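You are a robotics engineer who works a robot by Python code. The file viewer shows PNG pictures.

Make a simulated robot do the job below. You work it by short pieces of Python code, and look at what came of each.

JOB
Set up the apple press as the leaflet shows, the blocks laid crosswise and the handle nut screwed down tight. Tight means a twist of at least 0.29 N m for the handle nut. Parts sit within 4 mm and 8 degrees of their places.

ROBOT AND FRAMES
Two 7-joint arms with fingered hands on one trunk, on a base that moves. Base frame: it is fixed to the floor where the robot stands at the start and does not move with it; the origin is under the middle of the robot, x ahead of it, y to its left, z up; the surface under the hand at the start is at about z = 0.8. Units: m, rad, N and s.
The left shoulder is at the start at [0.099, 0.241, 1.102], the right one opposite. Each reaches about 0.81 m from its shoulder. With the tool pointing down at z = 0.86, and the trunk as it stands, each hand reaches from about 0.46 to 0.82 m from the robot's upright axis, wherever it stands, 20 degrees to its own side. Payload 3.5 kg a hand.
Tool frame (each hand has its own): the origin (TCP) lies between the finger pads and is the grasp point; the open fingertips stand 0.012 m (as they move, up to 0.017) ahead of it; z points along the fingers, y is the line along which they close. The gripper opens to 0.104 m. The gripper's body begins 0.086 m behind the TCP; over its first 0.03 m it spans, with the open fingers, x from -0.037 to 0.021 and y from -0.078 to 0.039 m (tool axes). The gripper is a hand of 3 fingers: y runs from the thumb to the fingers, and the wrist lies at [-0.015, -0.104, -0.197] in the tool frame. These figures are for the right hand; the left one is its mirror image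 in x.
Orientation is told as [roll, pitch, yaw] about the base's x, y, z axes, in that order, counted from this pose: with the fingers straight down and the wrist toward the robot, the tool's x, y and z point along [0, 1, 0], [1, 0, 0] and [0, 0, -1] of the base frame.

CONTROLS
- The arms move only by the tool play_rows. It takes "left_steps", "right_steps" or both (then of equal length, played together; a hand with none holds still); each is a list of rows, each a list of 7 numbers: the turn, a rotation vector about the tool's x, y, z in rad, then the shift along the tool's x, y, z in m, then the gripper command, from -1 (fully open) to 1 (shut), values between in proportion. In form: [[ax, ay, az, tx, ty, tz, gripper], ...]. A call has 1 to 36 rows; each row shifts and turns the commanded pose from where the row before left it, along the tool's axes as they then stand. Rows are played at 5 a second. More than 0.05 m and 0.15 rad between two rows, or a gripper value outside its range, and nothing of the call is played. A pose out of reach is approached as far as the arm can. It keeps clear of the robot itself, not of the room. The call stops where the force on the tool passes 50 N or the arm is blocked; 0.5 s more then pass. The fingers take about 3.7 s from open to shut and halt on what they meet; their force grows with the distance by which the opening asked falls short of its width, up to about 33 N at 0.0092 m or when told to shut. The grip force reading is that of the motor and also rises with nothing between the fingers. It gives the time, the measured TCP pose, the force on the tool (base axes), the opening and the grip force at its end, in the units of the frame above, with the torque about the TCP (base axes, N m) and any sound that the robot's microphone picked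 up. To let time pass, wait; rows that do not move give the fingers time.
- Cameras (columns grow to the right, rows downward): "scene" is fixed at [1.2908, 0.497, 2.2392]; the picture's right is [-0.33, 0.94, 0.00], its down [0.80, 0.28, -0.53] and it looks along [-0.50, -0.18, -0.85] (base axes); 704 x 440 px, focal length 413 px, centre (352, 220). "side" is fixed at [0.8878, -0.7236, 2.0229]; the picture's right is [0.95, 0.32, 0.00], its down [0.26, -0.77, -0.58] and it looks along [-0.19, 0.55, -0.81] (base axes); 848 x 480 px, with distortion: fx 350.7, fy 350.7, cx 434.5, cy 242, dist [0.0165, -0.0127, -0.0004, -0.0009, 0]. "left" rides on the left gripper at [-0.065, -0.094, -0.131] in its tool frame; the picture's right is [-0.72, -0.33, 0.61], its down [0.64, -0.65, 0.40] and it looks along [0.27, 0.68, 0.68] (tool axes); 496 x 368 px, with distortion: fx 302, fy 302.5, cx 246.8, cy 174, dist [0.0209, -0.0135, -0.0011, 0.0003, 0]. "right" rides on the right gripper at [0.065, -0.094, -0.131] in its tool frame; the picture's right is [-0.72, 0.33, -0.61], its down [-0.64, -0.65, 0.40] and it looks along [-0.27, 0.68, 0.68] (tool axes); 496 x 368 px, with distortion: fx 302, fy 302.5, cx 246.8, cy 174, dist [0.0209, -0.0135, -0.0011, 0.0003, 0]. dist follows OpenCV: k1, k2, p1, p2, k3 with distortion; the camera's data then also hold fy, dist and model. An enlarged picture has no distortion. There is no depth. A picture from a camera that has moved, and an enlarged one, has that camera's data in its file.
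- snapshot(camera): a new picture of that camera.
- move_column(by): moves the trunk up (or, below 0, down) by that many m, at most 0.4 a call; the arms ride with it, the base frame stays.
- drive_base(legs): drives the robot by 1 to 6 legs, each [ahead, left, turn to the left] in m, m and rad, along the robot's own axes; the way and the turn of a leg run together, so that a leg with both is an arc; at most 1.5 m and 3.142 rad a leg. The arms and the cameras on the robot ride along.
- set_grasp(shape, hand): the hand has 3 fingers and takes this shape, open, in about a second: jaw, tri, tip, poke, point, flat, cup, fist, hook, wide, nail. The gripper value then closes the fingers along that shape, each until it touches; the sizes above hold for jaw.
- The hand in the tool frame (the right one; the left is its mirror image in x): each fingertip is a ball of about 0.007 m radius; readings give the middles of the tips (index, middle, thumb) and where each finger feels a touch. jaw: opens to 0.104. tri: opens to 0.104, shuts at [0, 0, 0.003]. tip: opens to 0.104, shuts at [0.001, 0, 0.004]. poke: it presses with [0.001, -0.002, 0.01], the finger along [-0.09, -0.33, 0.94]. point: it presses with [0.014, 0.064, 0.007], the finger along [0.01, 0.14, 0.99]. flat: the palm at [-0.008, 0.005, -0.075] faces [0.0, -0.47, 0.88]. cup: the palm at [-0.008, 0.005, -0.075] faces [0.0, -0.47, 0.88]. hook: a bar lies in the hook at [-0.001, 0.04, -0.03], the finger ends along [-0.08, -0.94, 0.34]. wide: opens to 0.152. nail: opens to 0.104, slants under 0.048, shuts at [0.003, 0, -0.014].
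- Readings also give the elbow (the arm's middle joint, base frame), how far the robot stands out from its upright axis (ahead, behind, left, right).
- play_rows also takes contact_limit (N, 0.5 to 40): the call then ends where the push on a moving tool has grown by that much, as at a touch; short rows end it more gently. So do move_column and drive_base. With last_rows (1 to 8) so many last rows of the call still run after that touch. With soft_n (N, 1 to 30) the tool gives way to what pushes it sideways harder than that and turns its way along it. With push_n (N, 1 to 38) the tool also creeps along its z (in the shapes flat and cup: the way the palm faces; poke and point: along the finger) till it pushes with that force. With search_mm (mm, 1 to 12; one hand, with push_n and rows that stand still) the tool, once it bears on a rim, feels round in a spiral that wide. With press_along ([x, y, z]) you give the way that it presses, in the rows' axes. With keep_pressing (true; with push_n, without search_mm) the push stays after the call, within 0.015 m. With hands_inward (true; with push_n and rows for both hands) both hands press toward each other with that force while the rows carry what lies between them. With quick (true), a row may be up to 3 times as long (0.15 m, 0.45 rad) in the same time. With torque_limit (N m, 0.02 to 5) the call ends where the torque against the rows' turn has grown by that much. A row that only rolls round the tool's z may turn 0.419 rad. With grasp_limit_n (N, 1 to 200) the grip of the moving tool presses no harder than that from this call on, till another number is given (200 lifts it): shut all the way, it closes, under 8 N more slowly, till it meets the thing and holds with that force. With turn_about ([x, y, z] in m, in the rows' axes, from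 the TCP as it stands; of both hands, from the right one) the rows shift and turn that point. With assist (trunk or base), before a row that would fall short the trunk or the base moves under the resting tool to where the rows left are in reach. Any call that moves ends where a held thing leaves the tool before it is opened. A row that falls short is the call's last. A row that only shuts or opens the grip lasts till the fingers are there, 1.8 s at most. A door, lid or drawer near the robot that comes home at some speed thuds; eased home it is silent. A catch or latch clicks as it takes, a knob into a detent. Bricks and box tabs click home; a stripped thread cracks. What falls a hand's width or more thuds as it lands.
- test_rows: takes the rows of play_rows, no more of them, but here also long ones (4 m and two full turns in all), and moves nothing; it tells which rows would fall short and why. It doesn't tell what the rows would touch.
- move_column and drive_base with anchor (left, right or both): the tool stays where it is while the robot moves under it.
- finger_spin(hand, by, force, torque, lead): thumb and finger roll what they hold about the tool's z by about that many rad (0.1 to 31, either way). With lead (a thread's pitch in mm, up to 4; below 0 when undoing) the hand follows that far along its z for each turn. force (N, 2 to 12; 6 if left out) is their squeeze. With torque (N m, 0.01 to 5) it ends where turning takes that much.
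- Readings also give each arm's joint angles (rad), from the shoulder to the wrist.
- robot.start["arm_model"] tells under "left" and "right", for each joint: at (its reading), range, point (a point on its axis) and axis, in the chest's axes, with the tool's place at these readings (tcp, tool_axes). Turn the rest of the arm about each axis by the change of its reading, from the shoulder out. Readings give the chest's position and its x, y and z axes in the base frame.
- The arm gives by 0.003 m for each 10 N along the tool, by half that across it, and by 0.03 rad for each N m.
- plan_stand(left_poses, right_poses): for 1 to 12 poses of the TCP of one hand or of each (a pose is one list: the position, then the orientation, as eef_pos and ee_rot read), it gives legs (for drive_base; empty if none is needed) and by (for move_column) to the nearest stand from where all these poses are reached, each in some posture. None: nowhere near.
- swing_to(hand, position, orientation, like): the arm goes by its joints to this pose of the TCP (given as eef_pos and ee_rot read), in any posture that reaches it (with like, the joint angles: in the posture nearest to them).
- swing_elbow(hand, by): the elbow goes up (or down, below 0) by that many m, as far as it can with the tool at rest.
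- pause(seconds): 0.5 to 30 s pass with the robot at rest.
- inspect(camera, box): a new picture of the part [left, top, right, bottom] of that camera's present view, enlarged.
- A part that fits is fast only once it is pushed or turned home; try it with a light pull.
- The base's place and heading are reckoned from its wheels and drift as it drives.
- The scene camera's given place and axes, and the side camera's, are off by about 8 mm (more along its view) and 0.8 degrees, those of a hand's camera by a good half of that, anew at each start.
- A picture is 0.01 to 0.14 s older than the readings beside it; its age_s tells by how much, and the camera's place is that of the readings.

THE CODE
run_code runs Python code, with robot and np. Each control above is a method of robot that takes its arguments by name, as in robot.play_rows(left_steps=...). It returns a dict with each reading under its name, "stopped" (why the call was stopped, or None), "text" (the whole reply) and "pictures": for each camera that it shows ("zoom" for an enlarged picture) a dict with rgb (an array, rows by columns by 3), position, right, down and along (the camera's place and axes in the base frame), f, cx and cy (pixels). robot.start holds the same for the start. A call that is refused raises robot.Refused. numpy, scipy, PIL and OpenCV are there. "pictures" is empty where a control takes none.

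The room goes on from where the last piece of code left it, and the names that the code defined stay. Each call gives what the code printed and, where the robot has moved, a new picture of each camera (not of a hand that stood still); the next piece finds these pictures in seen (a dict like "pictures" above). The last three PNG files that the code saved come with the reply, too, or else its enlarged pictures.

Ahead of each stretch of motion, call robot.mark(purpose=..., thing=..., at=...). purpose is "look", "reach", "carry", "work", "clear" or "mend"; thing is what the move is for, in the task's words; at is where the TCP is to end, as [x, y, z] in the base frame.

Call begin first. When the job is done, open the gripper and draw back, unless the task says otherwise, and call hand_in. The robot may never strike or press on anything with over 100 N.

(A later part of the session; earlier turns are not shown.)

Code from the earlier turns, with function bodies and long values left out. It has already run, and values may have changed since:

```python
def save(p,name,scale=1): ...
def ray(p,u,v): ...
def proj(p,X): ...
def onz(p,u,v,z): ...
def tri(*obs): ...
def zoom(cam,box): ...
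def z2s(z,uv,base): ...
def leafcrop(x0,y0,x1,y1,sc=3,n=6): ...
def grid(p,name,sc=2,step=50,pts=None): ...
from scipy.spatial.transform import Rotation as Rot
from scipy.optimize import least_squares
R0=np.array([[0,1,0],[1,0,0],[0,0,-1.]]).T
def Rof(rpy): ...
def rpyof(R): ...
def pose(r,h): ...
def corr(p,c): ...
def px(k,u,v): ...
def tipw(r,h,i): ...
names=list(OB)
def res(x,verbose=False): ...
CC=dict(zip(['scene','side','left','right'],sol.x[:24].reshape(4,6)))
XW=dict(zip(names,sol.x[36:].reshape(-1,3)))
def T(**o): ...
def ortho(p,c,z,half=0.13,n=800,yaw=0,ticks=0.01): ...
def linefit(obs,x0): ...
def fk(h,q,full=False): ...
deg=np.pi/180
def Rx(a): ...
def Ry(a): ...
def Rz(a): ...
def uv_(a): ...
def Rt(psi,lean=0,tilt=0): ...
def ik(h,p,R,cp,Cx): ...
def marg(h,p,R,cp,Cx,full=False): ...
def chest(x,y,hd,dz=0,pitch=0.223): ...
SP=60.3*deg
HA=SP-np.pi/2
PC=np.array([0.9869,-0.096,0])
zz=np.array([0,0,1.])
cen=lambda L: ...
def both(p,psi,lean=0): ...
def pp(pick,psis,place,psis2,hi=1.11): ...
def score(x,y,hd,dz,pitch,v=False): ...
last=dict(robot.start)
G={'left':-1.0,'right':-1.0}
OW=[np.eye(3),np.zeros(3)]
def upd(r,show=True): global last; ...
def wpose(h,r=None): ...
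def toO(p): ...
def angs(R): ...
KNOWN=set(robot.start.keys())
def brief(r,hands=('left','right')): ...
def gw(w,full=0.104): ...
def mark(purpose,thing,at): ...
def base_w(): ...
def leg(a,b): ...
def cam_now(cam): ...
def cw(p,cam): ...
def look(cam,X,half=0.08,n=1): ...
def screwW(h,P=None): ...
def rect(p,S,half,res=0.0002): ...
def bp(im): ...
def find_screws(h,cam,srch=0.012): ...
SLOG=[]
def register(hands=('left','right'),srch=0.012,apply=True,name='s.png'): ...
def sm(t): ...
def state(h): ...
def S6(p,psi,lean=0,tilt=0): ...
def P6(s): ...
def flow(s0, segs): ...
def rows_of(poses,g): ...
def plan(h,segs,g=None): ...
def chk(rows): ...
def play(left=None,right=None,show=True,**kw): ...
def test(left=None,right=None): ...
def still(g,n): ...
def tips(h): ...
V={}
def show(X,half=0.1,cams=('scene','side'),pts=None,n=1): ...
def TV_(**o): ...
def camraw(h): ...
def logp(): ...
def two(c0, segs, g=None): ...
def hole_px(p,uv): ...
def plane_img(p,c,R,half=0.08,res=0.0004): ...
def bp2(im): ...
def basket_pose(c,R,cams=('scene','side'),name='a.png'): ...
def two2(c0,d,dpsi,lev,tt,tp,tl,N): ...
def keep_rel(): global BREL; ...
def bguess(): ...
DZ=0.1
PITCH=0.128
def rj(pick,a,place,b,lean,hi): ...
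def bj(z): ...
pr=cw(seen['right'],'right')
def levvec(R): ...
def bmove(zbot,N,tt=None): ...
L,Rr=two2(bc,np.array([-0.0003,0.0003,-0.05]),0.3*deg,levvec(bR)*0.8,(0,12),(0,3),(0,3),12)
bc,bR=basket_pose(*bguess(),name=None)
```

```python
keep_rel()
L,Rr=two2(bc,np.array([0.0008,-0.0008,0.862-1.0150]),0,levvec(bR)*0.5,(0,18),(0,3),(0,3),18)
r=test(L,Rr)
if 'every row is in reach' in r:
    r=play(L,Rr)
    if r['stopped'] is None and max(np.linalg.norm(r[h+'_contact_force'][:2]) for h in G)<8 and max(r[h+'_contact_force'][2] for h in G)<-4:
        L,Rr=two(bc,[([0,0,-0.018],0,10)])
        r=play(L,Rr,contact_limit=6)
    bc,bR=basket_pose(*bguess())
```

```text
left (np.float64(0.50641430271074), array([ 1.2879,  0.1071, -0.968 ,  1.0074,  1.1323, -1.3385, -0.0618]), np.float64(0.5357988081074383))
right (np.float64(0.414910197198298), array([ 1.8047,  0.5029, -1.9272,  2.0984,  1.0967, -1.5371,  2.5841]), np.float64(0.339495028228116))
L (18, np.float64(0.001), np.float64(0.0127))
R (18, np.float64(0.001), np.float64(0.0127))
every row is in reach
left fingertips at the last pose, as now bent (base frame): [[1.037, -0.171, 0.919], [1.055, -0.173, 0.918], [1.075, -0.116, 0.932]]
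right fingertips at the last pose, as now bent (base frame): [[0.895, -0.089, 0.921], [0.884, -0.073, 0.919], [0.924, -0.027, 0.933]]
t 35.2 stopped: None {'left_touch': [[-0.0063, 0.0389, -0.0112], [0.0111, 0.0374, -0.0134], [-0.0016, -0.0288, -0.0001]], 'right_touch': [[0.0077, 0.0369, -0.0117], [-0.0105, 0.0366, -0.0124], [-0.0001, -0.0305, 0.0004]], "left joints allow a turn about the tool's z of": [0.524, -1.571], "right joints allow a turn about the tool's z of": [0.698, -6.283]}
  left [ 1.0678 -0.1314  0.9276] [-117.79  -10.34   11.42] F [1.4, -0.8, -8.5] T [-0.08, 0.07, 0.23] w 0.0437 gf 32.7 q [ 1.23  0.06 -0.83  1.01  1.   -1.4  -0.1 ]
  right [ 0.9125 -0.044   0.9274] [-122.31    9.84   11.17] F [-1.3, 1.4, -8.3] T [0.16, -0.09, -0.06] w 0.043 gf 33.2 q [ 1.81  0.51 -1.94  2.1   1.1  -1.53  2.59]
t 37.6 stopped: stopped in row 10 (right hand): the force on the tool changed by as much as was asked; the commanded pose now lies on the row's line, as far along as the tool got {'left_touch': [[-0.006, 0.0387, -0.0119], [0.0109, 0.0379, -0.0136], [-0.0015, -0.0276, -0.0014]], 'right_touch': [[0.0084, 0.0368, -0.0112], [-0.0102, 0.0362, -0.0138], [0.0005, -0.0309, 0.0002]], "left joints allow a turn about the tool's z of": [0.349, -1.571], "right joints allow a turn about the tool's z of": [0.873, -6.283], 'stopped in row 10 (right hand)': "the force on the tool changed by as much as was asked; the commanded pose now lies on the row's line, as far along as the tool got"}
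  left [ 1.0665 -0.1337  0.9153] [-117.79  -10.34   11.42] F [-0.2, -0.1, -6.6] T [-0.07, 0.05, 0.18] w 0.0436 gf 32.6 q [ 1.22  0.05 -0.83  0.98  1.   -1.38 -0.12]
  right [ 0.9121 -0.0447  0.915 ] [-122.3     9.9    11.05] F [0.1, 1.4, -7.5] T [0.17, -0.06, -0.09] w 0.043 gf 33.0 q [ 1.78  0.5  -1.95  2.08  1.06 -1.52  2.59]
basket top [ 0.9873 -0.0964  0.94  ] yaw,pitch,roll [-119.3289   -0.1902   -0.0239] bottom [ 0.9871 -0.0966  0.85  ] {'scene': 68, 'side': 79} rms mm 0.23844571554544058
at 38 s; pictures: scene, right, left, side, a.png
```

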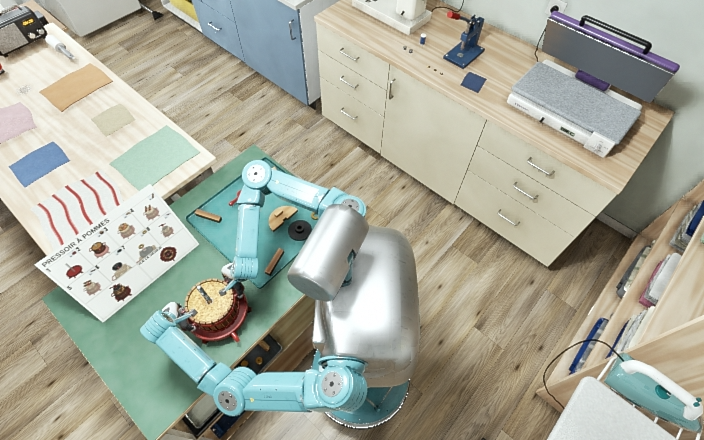

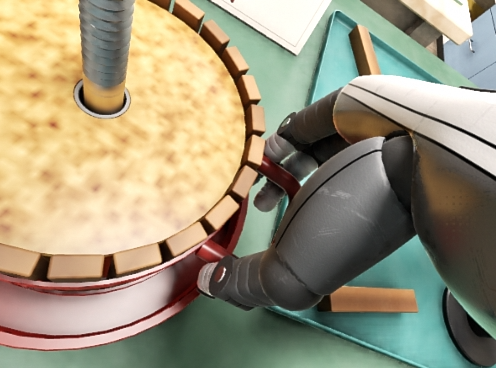

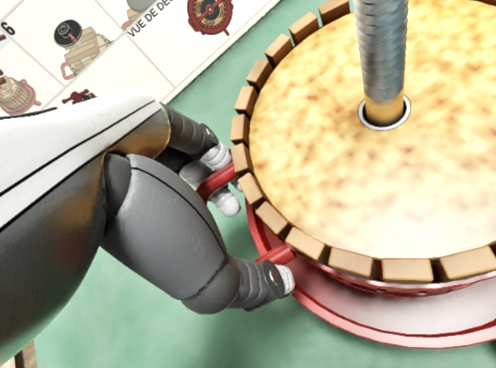

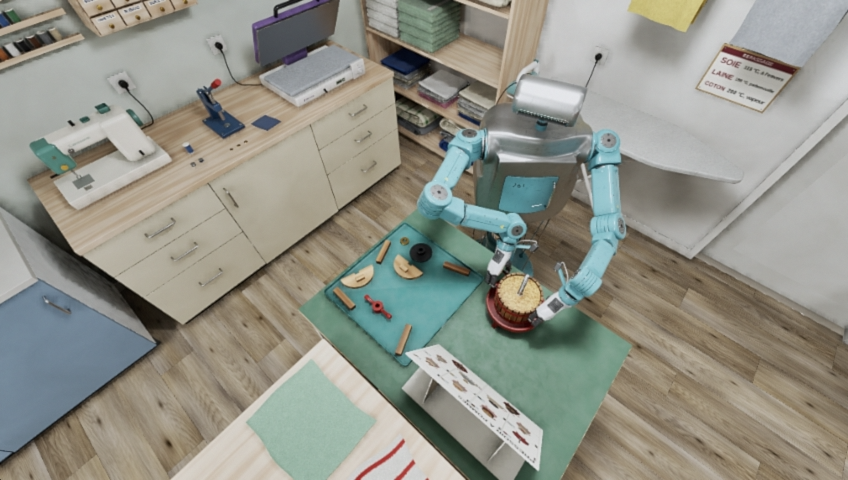

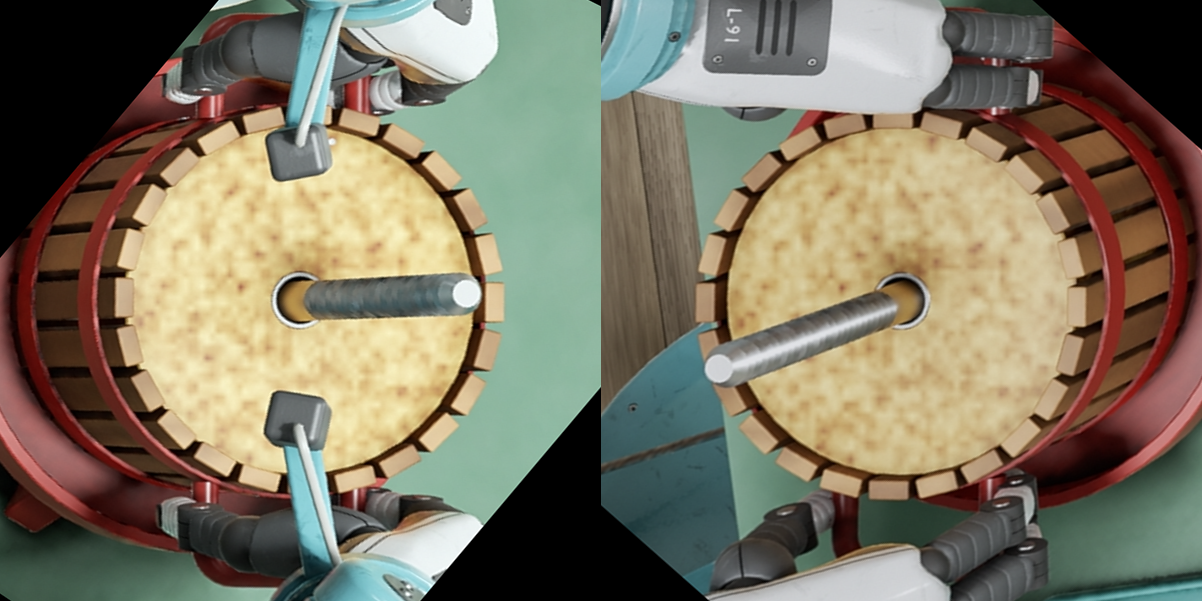

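```python
LREST=S6([1.25,-0.04,1.10],-130)
mark('clear','basket',LREST[:3])
L,Rr=two(bc,[([0,0,-0.0015],0,1)])
r=play(L+still(gw(0.096),9),Rr+still(gw(0.096),9))
def along(h,segs):
    return [round(float(marg(h,*P6(s),*chest(*base_w(),DZ,PITCH))),2) for s in flow(state(h),segs)]
h1m=(XW['H0']+XW['H1'])/2;h1a=np.arctan2(*(XW['H1']-XW['H0'])[[1,0]]);K1=cen('K');print(h1a/deg,K1,Rz(-h1a)@(K1-h1m),[Rz(-h1a)@(XW['K%d'%i]-K1) for i in range(4)],[Rz(-h1a)@(XW['H%d'%i]-h1m) for i in range(6)])
def tcp_for(c,psi,lean,off=(-0.0025,0,0.004),tilt=0): return np.array(c)-Rt(psi*deg,lean*deg,tilt*deg)@np.array(off)
g1=tcp_for(np.r_[K1[:2],0.8335],h1a/deg,7)
sl=state('left');sr_=state('right')
segL=[(sl+np.r_[0.02*uv_(HA)+zz*0.07,0,0,0],0,7),(LREST,4,20),(LREST,20,26)]
segR=[(sr_+np.r_[-0.02*uv_(HA)+zz*0.06,0,0,0],0,6),(S6(g1+zz*0.11,h1a/deg,7),3,23),(S6(g1+zz*0.03,h1a/deg,7),16,26)]
print(along('left',segL));print(along('right',segR))
L=plan('left',segL);Rr=plan('right',segR,[G['right']]*8+[gw(0.052)]*18)
if min(last['left_grip_width'],last['right_grip_width'])>0.088:
    r=test(L,Rr)
    if 'every row is in reach' in r:
        mark('reach','half board',g1);r=play(L,Rr)
```

```text
t 41.8 stopped: None {'left_mean force': [0.1, -0.17, 0.16], 'right_mean force': [0.09, 0.09, -0.02], "left joints allow a turn about the tool's z of": [0.349, -1.571], "right joints allow a turn about the tool's z of": [0.873, -6.283]}
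  left [ 1.0679 -0.1318  0.9136] [-117.79  -10.34   11.42] F [0.1, 0.2, 0.4] T [0.0, 0.02, -0.04] w 0.0952 gf 0.1 q [ 1.21  0.05 -0.83  0.97  1.   -1.37 -0.13]
  right [ 0.9129 -0.0457  0.9128] [-122.3     9.9    11.05] F [0.1, -0.1, 0.3] T [-0.01, -0.01, -0.02] w 0.0934 gf 0.2 q [ 1.77  0.5  -1.95  2.07  1.05 -1.51  2.59]
-22.21562740634297 [ 0.5383 -0.0772  0.838 ] [-0.0001 -0.0385  0.0151] [array([-0.0168, -0.0078,  0.0005]), array([-0.0175,  0.0076, -0.0004]), array([ 0.017 ,  0.0076, -0.0002]), array([ 0.0174, -0.0074,  0.0002])] [array([-0.0677, -0.    ,  0.0001]), array([ 0.0677, -0.    , -0.0001]), array([-0.0096,  0.    , -0.    ]), array([-0.0093, -0.0078,  0.0001]), array([ 0.0096, -0.0079,  0.0002]), array([0.0096, 0.0001, 0.0001])]
[0.5, 0.5, 0.5, 0.49, 0.48, 0.49, 0.52, 0.6, 0.69, 0.73, 0.77, 0.91, 0.93, 0.91, 0.93, 0.92, 0.9, 0.91, 0.92, 0.9, 0.89, 0.89, 0.89, 0.89, 0.89, 0.89, 0.89]
[0.43, 0.42, 0.4, 0.37, 0.33, 0.29, 0.25, 0.21, 0.16, 0.12, 0.1, 0.09, 0.1, 0.14, 0.2, 0.28, 0.37, 0.46, 0.56, 0.66, 0.74, 0.76, 0.76, 0.77, 0.79, 0.8, 0.81]
L (26, np.float64(0.031), np.float64(0.0211))
R (26, np.float64(0.129), np.float64(0.0269))
every row is in reach
left fingertips at the last pose, as now bent (base frame): [[1.202, -0.091, 1.095], [1.215, -0.102, 1.095], [1.279, -0.01, 1.096]]
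right fingertips at the last pose, as now bent (base frame): [[0.585, -0.101, 0.864], [0.579, -0.117, 0.862], [0.48, -0.065, 0.866]]
t 47.3 stopped: None {"left joints allow a turn about the tool's z of": [1.222, -3.316], "right joints allow a turn about the tool's z of": [0.698, -2.094]}
  left [ 1.2486 -0.0408  1.099 ] [-130.     -0.23    0.17] F [0.4, -0.6, -0.2] T [-0.01, 0.0, -0.01] w 0.0952 gf 0.1 q [ 1.26  0.57 -0.5   1.53  1.32 -1.72 -0.35]
  right [ 0.5391 -0.0771  0.8675] [-22.45   7.22  -0.06] F [0.0, -0.1, -0.2] T [0.01, 0.03, 0.0] w 0.0504 gf 0.0 q [ 1.88  1.61 -2.24  1.55  2.34 -0.9  -1.31]
at 47 s; pictures: scene, right, left, side
```

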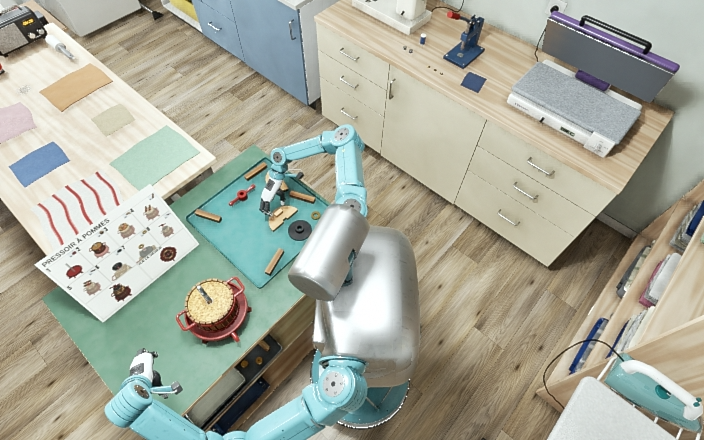

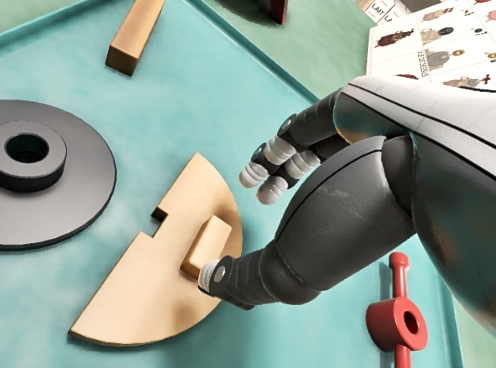

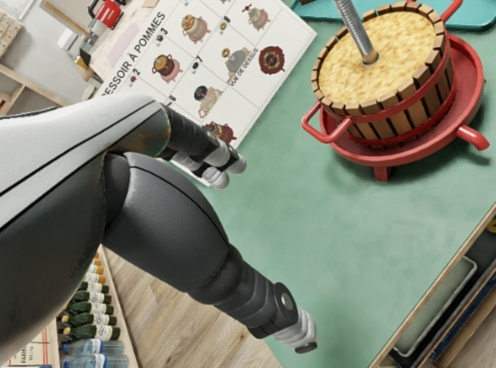

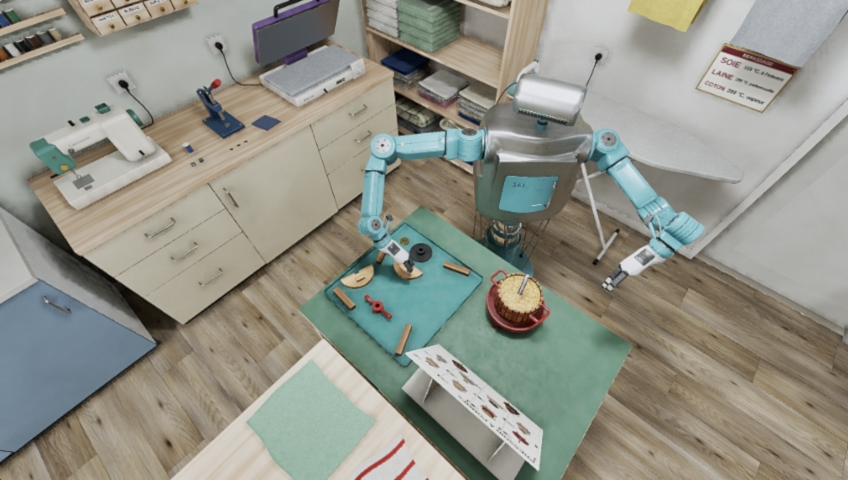

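```python
print(last['right_fingertips'])
bc,bR=basket_pose(bc,bR,name=None)
register(apply=False,name=None)
logp()
AP=np.array([XW[n] for n in names])
show(K1+zz*0.02,0.08,cams=('scene','side'),pts=np.vstack([tips('right'),screwW('right')]))
V['right']=look('right',K1,0.2);grid(V['right'],'c.png',3,pts=np.vstack([AP,tips('right')]))
```

```text
[[0.0064, 0.0326, 0.0045], [-0.0108, 0.033, 0.0041], [-0.0007, -0.0327, 0.0029]]
basket top [ 0.9874 -0.0963  0.9401] yaw,pitch,roll [-119.3829   -0.2057    0.0019] bottom [ 0.9872 -0.0966  0.8501] {'scene': 81, 'side': 80} rms mm 0.26440583815786656
left {'side': 4} seen minus reckoned (mm) [ 0.2 -1.2 -0.4]
right {'scene': 2, 'side': 3} seen minus reckoned (mm) [ 1.7 -4.8  1. ]
left cam [1.2533 0.0603 1.2296] tcp [ 1.2415 -0.0528  1.099 ] fk [ 1.2411 -0.0525  1.0983] cam in tool [-0.0644 -0.0945 -0.1301]
right cam [ 0.4641 -0.0068  1.0042] tcp [ 0.5319 -0.0877  0.8675] fk [ 0.531  -0.0869  0.8662] cam in tool [ 0.0655 -0.0935 -0.1296]
at 47 s; pictures: a.png, b.png, c.png
```

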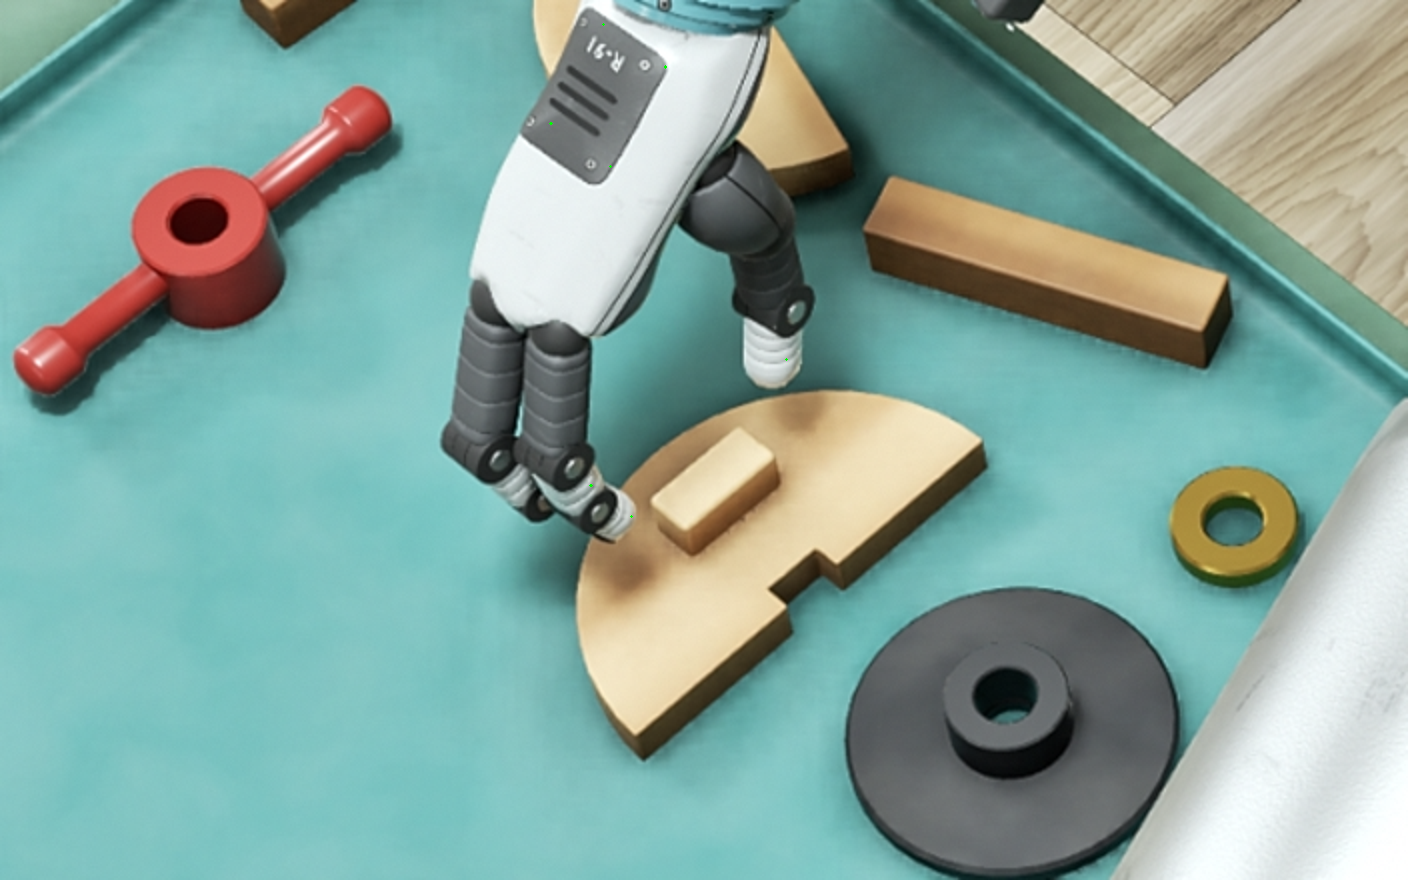

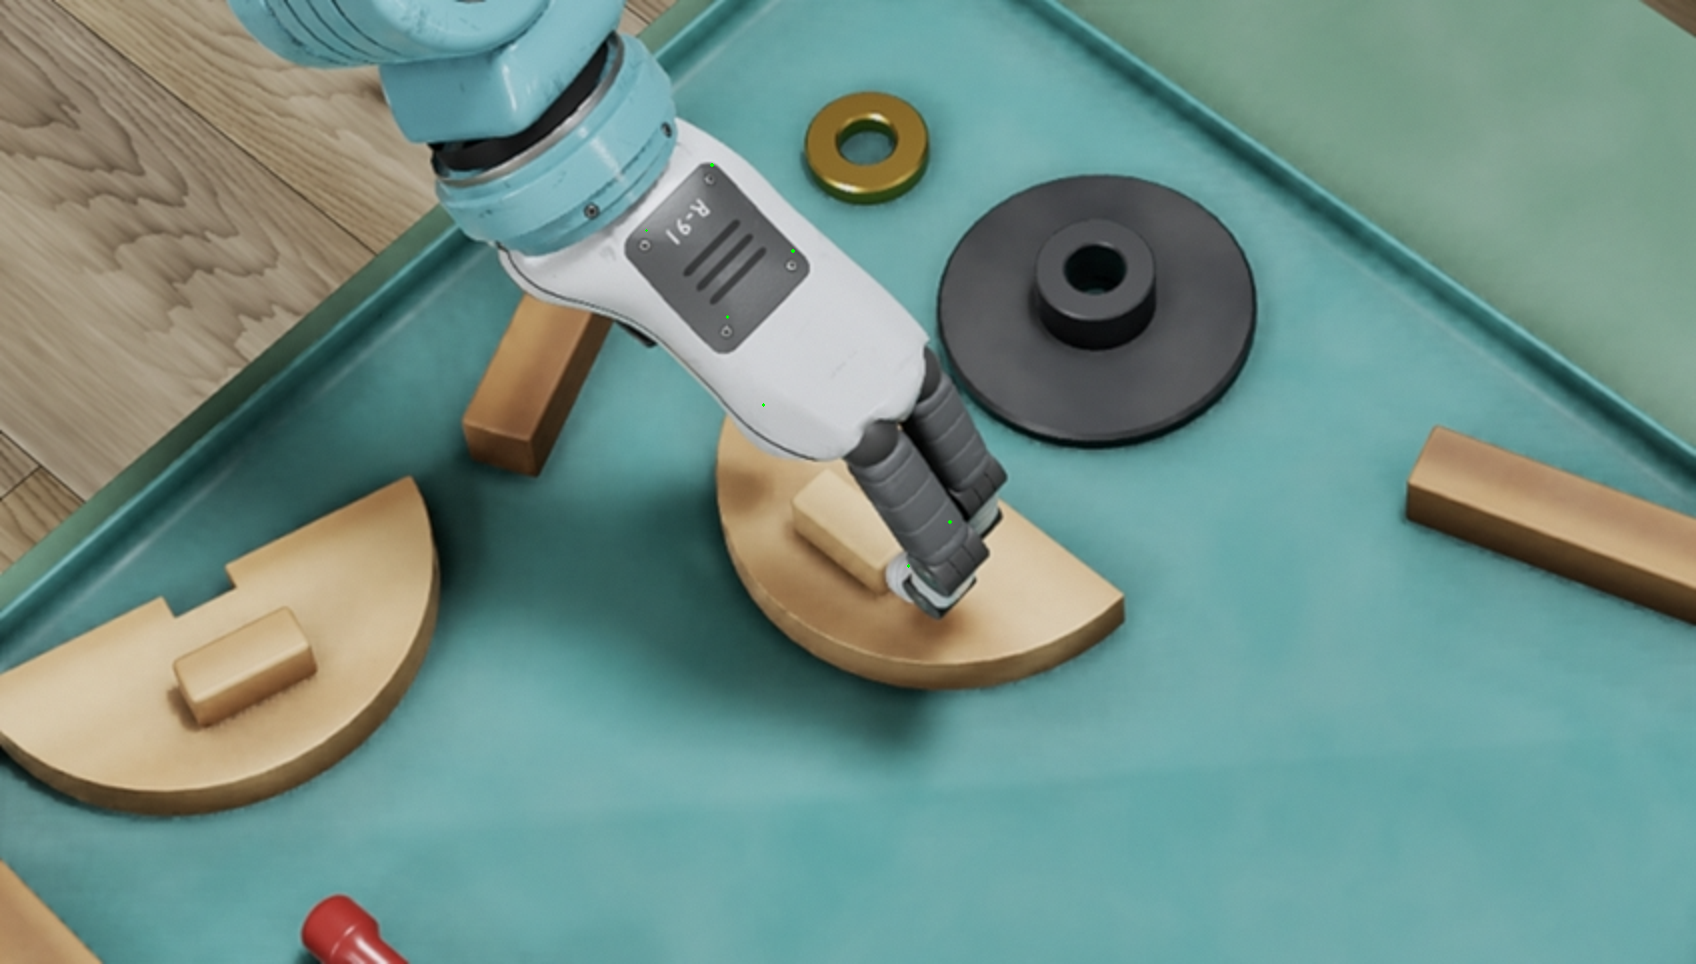

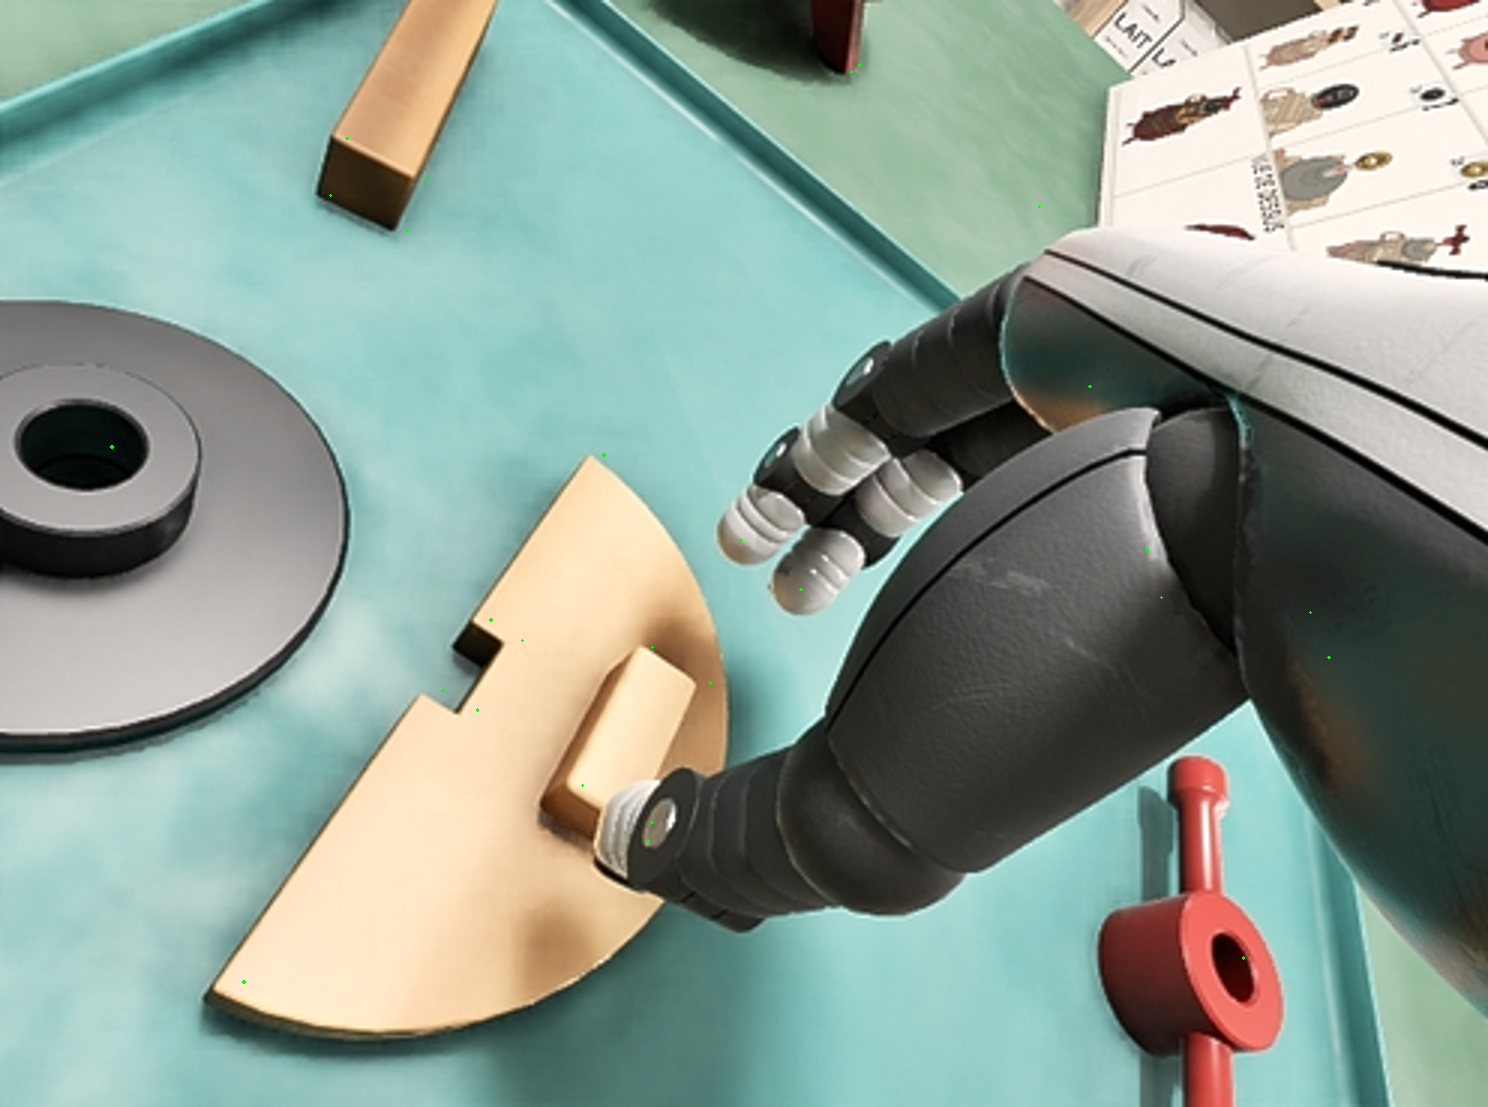

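```python
def refit():
    obs=[o for L_ in SLOG for o in L_ if abs(o[6][2]-last['robot x, y, heading'][2])<0.01]
    rays=[ray(corr(o[2],CC[o[3]]),*o[4]) for o in obs];Xs=np.array([screwW(o[0],o[5])[o[1]] for o in obs]);c0=np.array([0.85,-0.1,0])
    O=np.array([a for a,b in rays]);D=np.array([b for a,b in rays])
    f=lambda x:np.r_[np.cross(D,(Xs-c0)@Rz(x[3]).T+c0+x[:3]-O).ravel()/0.001,x[2]/0.0005]
    s=least_squares(f,np.zeros(4),x_scale=.001);x=s.x
    OW[0]=Rz(x[3]);OW[1]=c0+x[:3]-Rz(x[3])@c0;print('refit',x,'rms',np.sqrt(np.mean(s.fun**2)))
refit();register(apply=False,name=None);SLOG.pop()
pn={'B0':(416,179),'B1':(331,136),'b0':(398,232),'b1':(317,195),'H1':(590,456),'H0':(212,987),'H2':(422,694),'H3':(458,713),'H4':(503,641),'H5':(472,620),'plate':(81,444),'nut':(1232,966),'K2':(640,645),'K3':(697,684)}
def pnp(p,pn,sc=3):
    X=np.array([XW[k] for k in pn]);U=(np.array(list(pn.values()))+.5)/sc-.5
    s=least_squares(lambda c:(proj(corr(p,c),X)-U).ravel(),np.zeros(6),x_scale=.001,loss='soft_l1',f_scale=0.5);print('pnp',s.x,np.abs(s.fun).max());return corr(p,s.x)
p=cw(V['right']['raw'],'right');q=pnp(p,pn);print(q['position']-p['position'])
print([np.round((onz(p,*((np.array(pn[k])+.5)/3-.5),XW[k][2])-XW[k])[:2]*1000,1) for k in pn])
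print(wpose('right')[0],g1)
save(np.zeros((8,8,3),np.uint8),'a.png')
```

```text
refit [0.0079 0.0088 0.0002 0.0072] rms 0.5331687294388293
left {'side': 4} seen minus reckoned (mm) [-0.2 -0.8 -0.6]
right {'scene': 3, 'side': 3} seen minus reckoned (mm) [ 0.9 -0.8  0.7]
pnp [ 0.007   0.0073  0.0003 -0.0016  0.0007 -0.0001] 1.6586565498656007
[-0.0007  0.0012 -0.0011]
[array([-1.1, -1. ]), array([-1.2,  0.2]), array([-1.6, -1.1]), array([-1.6, -0.3]), array([-1.1, -0. ]), array([-0.6, -0.1]), array([-1.1, -0.2]), array([-0.8, -0.4]), array([-0.6,  0.1]), array([-0.5, -0.1]), array([-1. ,  0.4]), array([-0.8,  1.7]), array([ 0.6, -1.1]), array([-0.2, -0.9])]
[ 0.5397 -0.0812  0.8677] [ 0.539  -0.0754  0.8378]
at 47 s; pictures: a.png
```

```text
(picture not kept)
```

```python
def brief(r,hands=('left','right')):
    print('t',r.get('t'),'stopped:',r.get('stopped'),{k:v for k,v in r.items() if k not in KNOWN and 'joints allow' not in k and 'stopped' not in k})
    for h in hands:
        if h+'_eef_pos' in r:
            p,R=wpose(h,r); print(' ',h,p,angs(R),'F',r[h+'_contact_force'],'T',r[h+'_ft_torque'],'w',r[h+'_grip_width'],'gf',r[h+'_gripper_force'],'q',np.round(r[h+'_joint angles'],2),'tips',r[h+'_fingertips'])
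def go(segs,g=None,h='right',**kw): return play(**{h:plan(h,segs,g)},**kw)
def dS(d=(0,0,0),psi=0,lean=0,tilt=0,h='right'): return state(h)+np.r_[d,psi*deg,lean*deg,tilt*deg]
t=S6(g1-[0.0007,0,0],h1a/deg,7)
r=go([(t+np.r_[0,0,0.015,0,0,0],0,4),(t,2,6)])
if np.linalg.norm(r['right_contact_force'])<2:
    r=play(right=still(1,1),grasp_limit_n=12)
V['right']=look('right',K1,0.06);grid(V['right'],'c.png',2,pts=np.vstack([AP,tips('right')]))
```

```text
t 48.8 stopped: None {}
  right [ 0.5382 -0.0746  0.8378] [-22.15   7.22  -0.06] F [0.3, -0.7, -0.4] T [-0.02, 0.02, 0.02] w 0.0504 gf 0.0 q [ 1.81  1.57 -2.3   1.52  2.44 -0.81 -1.42] tips [[0.0064, 0.0326, 0.0045], [-0.0108, 0.033, 0.0041], [-0.0007, -0.0327, 0.0029]]
t 50.6 stopped: None {'left_mean force': [-0.04, -0.17, -0.15], 'right_mean force': [0.03, 0.0, 0.03], 'right_touch': [[0.002, 0.0181, 0.0006], [-0.0108, 0.0186, 0.0041], [0.0001, -0.0169, 0.0032]]}
  right [ 0.5384 -0.0746  0.838 ] [-22.15   7.05  -0.12] F [-0.3, -0.3, 0.3] T [-0.02, -0.03, 0.02] w 0.0297 gf 9.4 q [ 1.81  1.57 -2.29  1.52  2.44 -0.81 -1.42] tips [[0.006, 0.0177, 0.0024], [-0.0105, 0.024, 0.004], [0.0007, -0.0214, 0.0038]]
at 51 s; pictures: scene, right, side, c.png
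```

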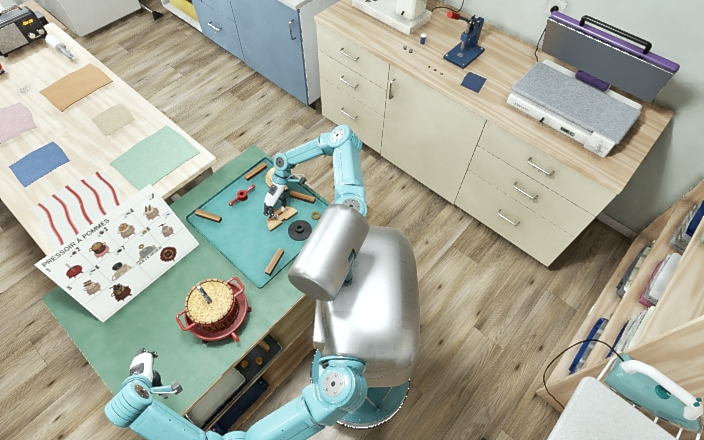

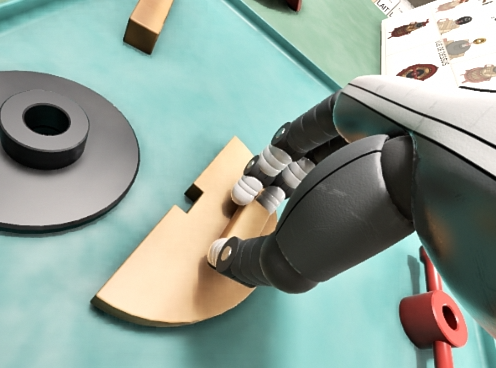

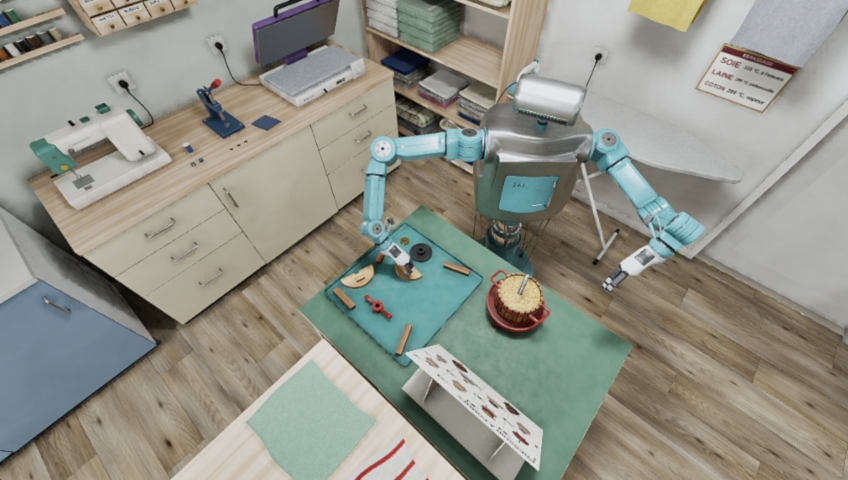

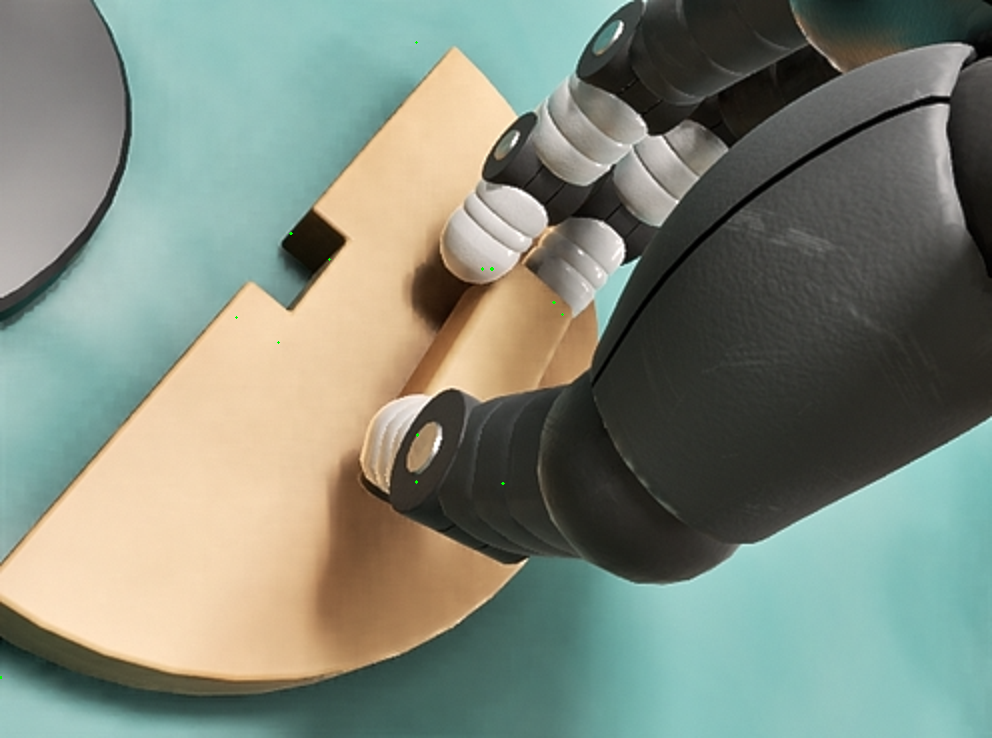

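```python
show(K1,0.07,cams=('scene','side'),pts=AP)
V['right']=look('right',K1+[0.01,0.02,0],0.085);grid(V['right'],'c.png',2,pts=np.vstack([AP,tips('right')]))
```

```text
at 51 s; pictures: a.png, b.png, c.png
```

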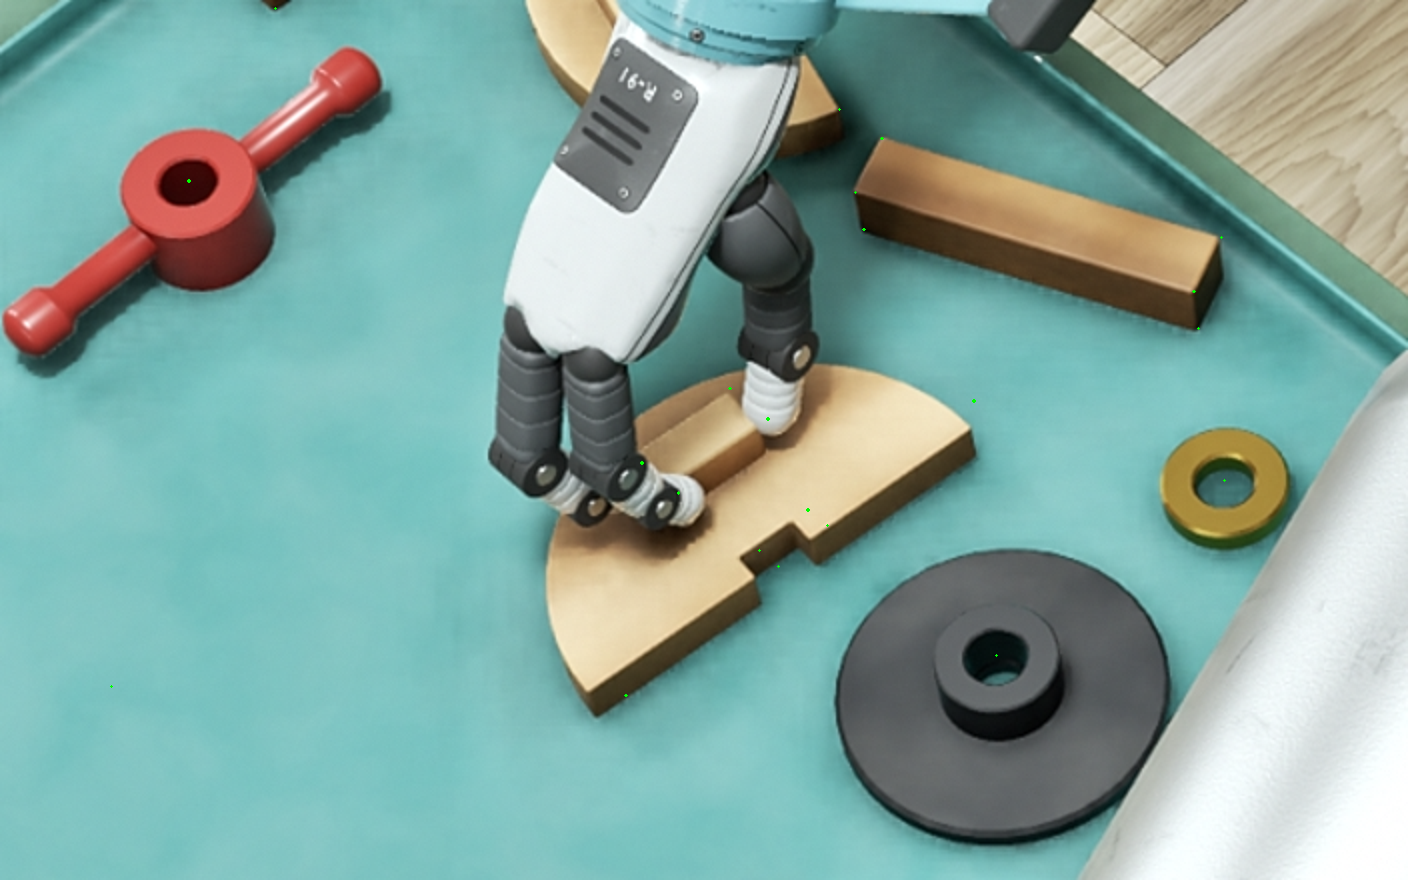

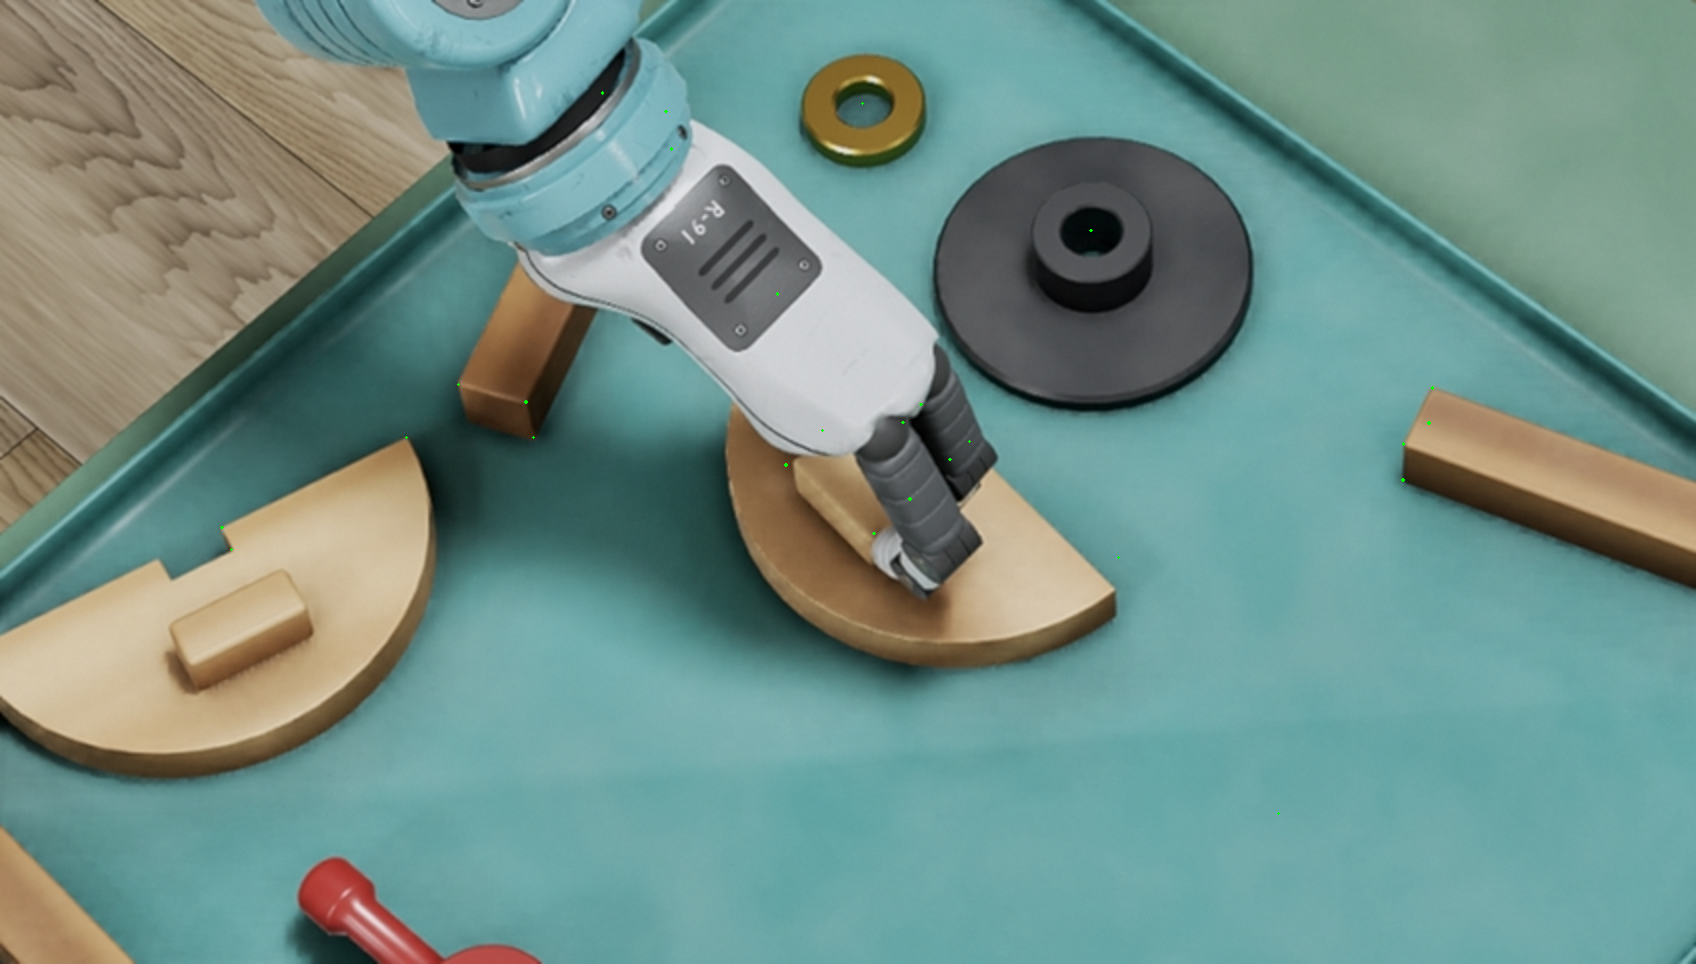

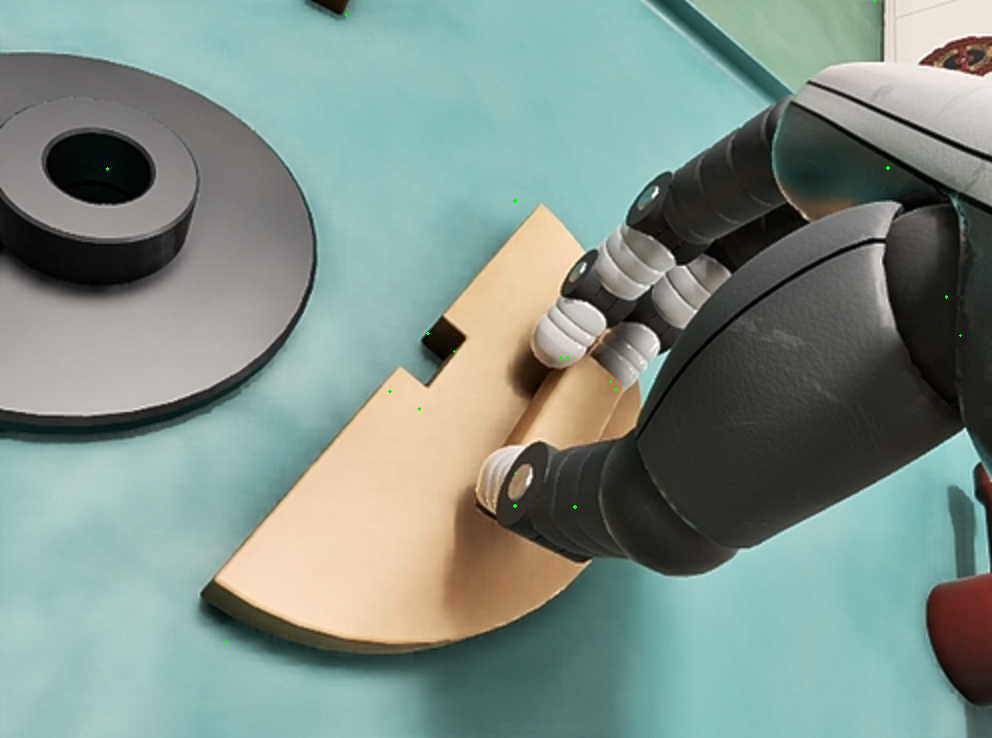

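```python
HB={'e0':[-0.0677,0,0],'e1':[0.0677,0,0],'n0':[-0.0096,0,0],'i0':[-0.0096,-0.0079,0],'i1':[0.0096,-0.0079,0],'n1':[0.0096,0,0],
    'E0':[-0.0677,0,-0.0143],'E1':[0.0677,0,-0.0143],'N0':[-0.0096,0,-0.0143],'N1':[0.0096,0,-0.0143],
    'k0':[-0.0173,-0.0461,0.0151],'k1':[-0.0173,-0.0309,0.0151],'k2':[0.0173,-0.0309,0.0151],'k3':[0.0173,-0.0461,0.0151]}
def fitobj(M,c,R,sc=2,**obs):
    P=[];O=[];D=[];Wt=[];Hh=[]
    for cam,o in obs.items():
        for k,(u,v) in o.items():
            a,d=ray(V[cam],(u+.5)/sc-.5,(v+.5)/sc-.5);P.append(M[k]);O.append(a);D.append(d);Hh.append(cam in('left','right'))
    P,O,D,Hh=map(np.array,(P,O,D,Hh))
    f=lambda x:np.r_[(np.cross(D,c+x[:3]+P@(Rot.from_rotvec(x[3:6]).as_matrix()@R).T-O-Hh[:,None]*x[6:])/0.0004).ravel(),x[6:]/0.0012,x[3:6]/0.3]
    s=least_squares(f,np.zeros(9),x_scale=[.001]*3+[.02]*3+[.001]*3);c=c+s.x[:3];R=Rot.from_rotvec(s.x[3:6]).as_matrix()@R
    sd=np.sqrt(np.diag(np.linalg.inv(s.jac.T@s.jac)))
    print('obj',c,'ypr',Rot.from_matrix(R).as_euler('ZYX')/deg,'max res mm',np.abs(s.fun[:-6]).max()*0.4,'sd',(sd[:3]*1000).round(1),(sd[3:6]/deg).round(1),'handcam off',s.x[6:]);return c,R
oc,oR=fitobj(HB,h1m,Rz(h1a),scene=dict(e0=(970,427),e1=(589,692),n0=(811,541),i0=(795,522),i1=(739,557),n1=(754,577),E1=(598,717)),side=dict(e1=(1115,591)),right=dict(e0=(215,580),e1=(541,204),n0=(399,366),i0=(428,386),i1=(467,338),n1=(443,315)))
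def hold(h='right'):
    global REL
    p,R=wpose(h);REL=(R.T@(oc-p),R.T@oR)
def oguess(h='right'): p,R=wpose(h);return p+R@REL[0],R@REL[1]
def tcp_obj(c,R):
    Rr=R@REL[1].T;return np.r_[c-Rr@REL[0],Rot.from_matrix(Rr@R0.T).as_euler('ZXY')]
def mp(M,c,R): return c+np.array(list(M.values()))@R.T
hold()
mark('carry','half board',PC-0.039*uv_(SP)+zz*0.969)
r=go([(dS([0,0,0.03]),0,5)])
oc,oR=oguess()
show(oc,0.07,cams=('scene','side'),pts=mp(HB,oc,oR))
V['right']=look('right',oc-0.015*oR[:,1],0.085);grid(V['right'],'c.png',2,pts=mp(HB,oc,oR))
```

```text
obj [ 0.5588 -0.0451  0.8232] ypr [-28.6031   0.6105  -0.8037] max res mm 0.4644540800217145 sd [0.3 0.2 0.6] [1.7 0.9 0.2] handcam off [-0.0005 -0.0012 -0.0001]
t 52.0 stopped: None {'right_touch': [[-0.0002, 0.0153, 0.001], [-0.0114, 0.0182, 0.0039], [0.0009, -0.0151, 0.003]]}
  right [ 0.5362 -0.0728  0.8684] [-22.15   7.05  -0.12] F [0.1, 0.2, -1.1] T [0.02, 0.01, 0.06] w 0.0288 gf 11.6 q [ 1.85  1.64 -2.2   1.58  2.31 -0.9  -1.3 ] tips [[0.0059, 0.016, 0.0021], [-0.0114, 0.0236, 0.0039], [0.0014, -0.0199, 0.0024]]
at 52 s; pictures: scene, right, side, a.png, b.png, c.png
```

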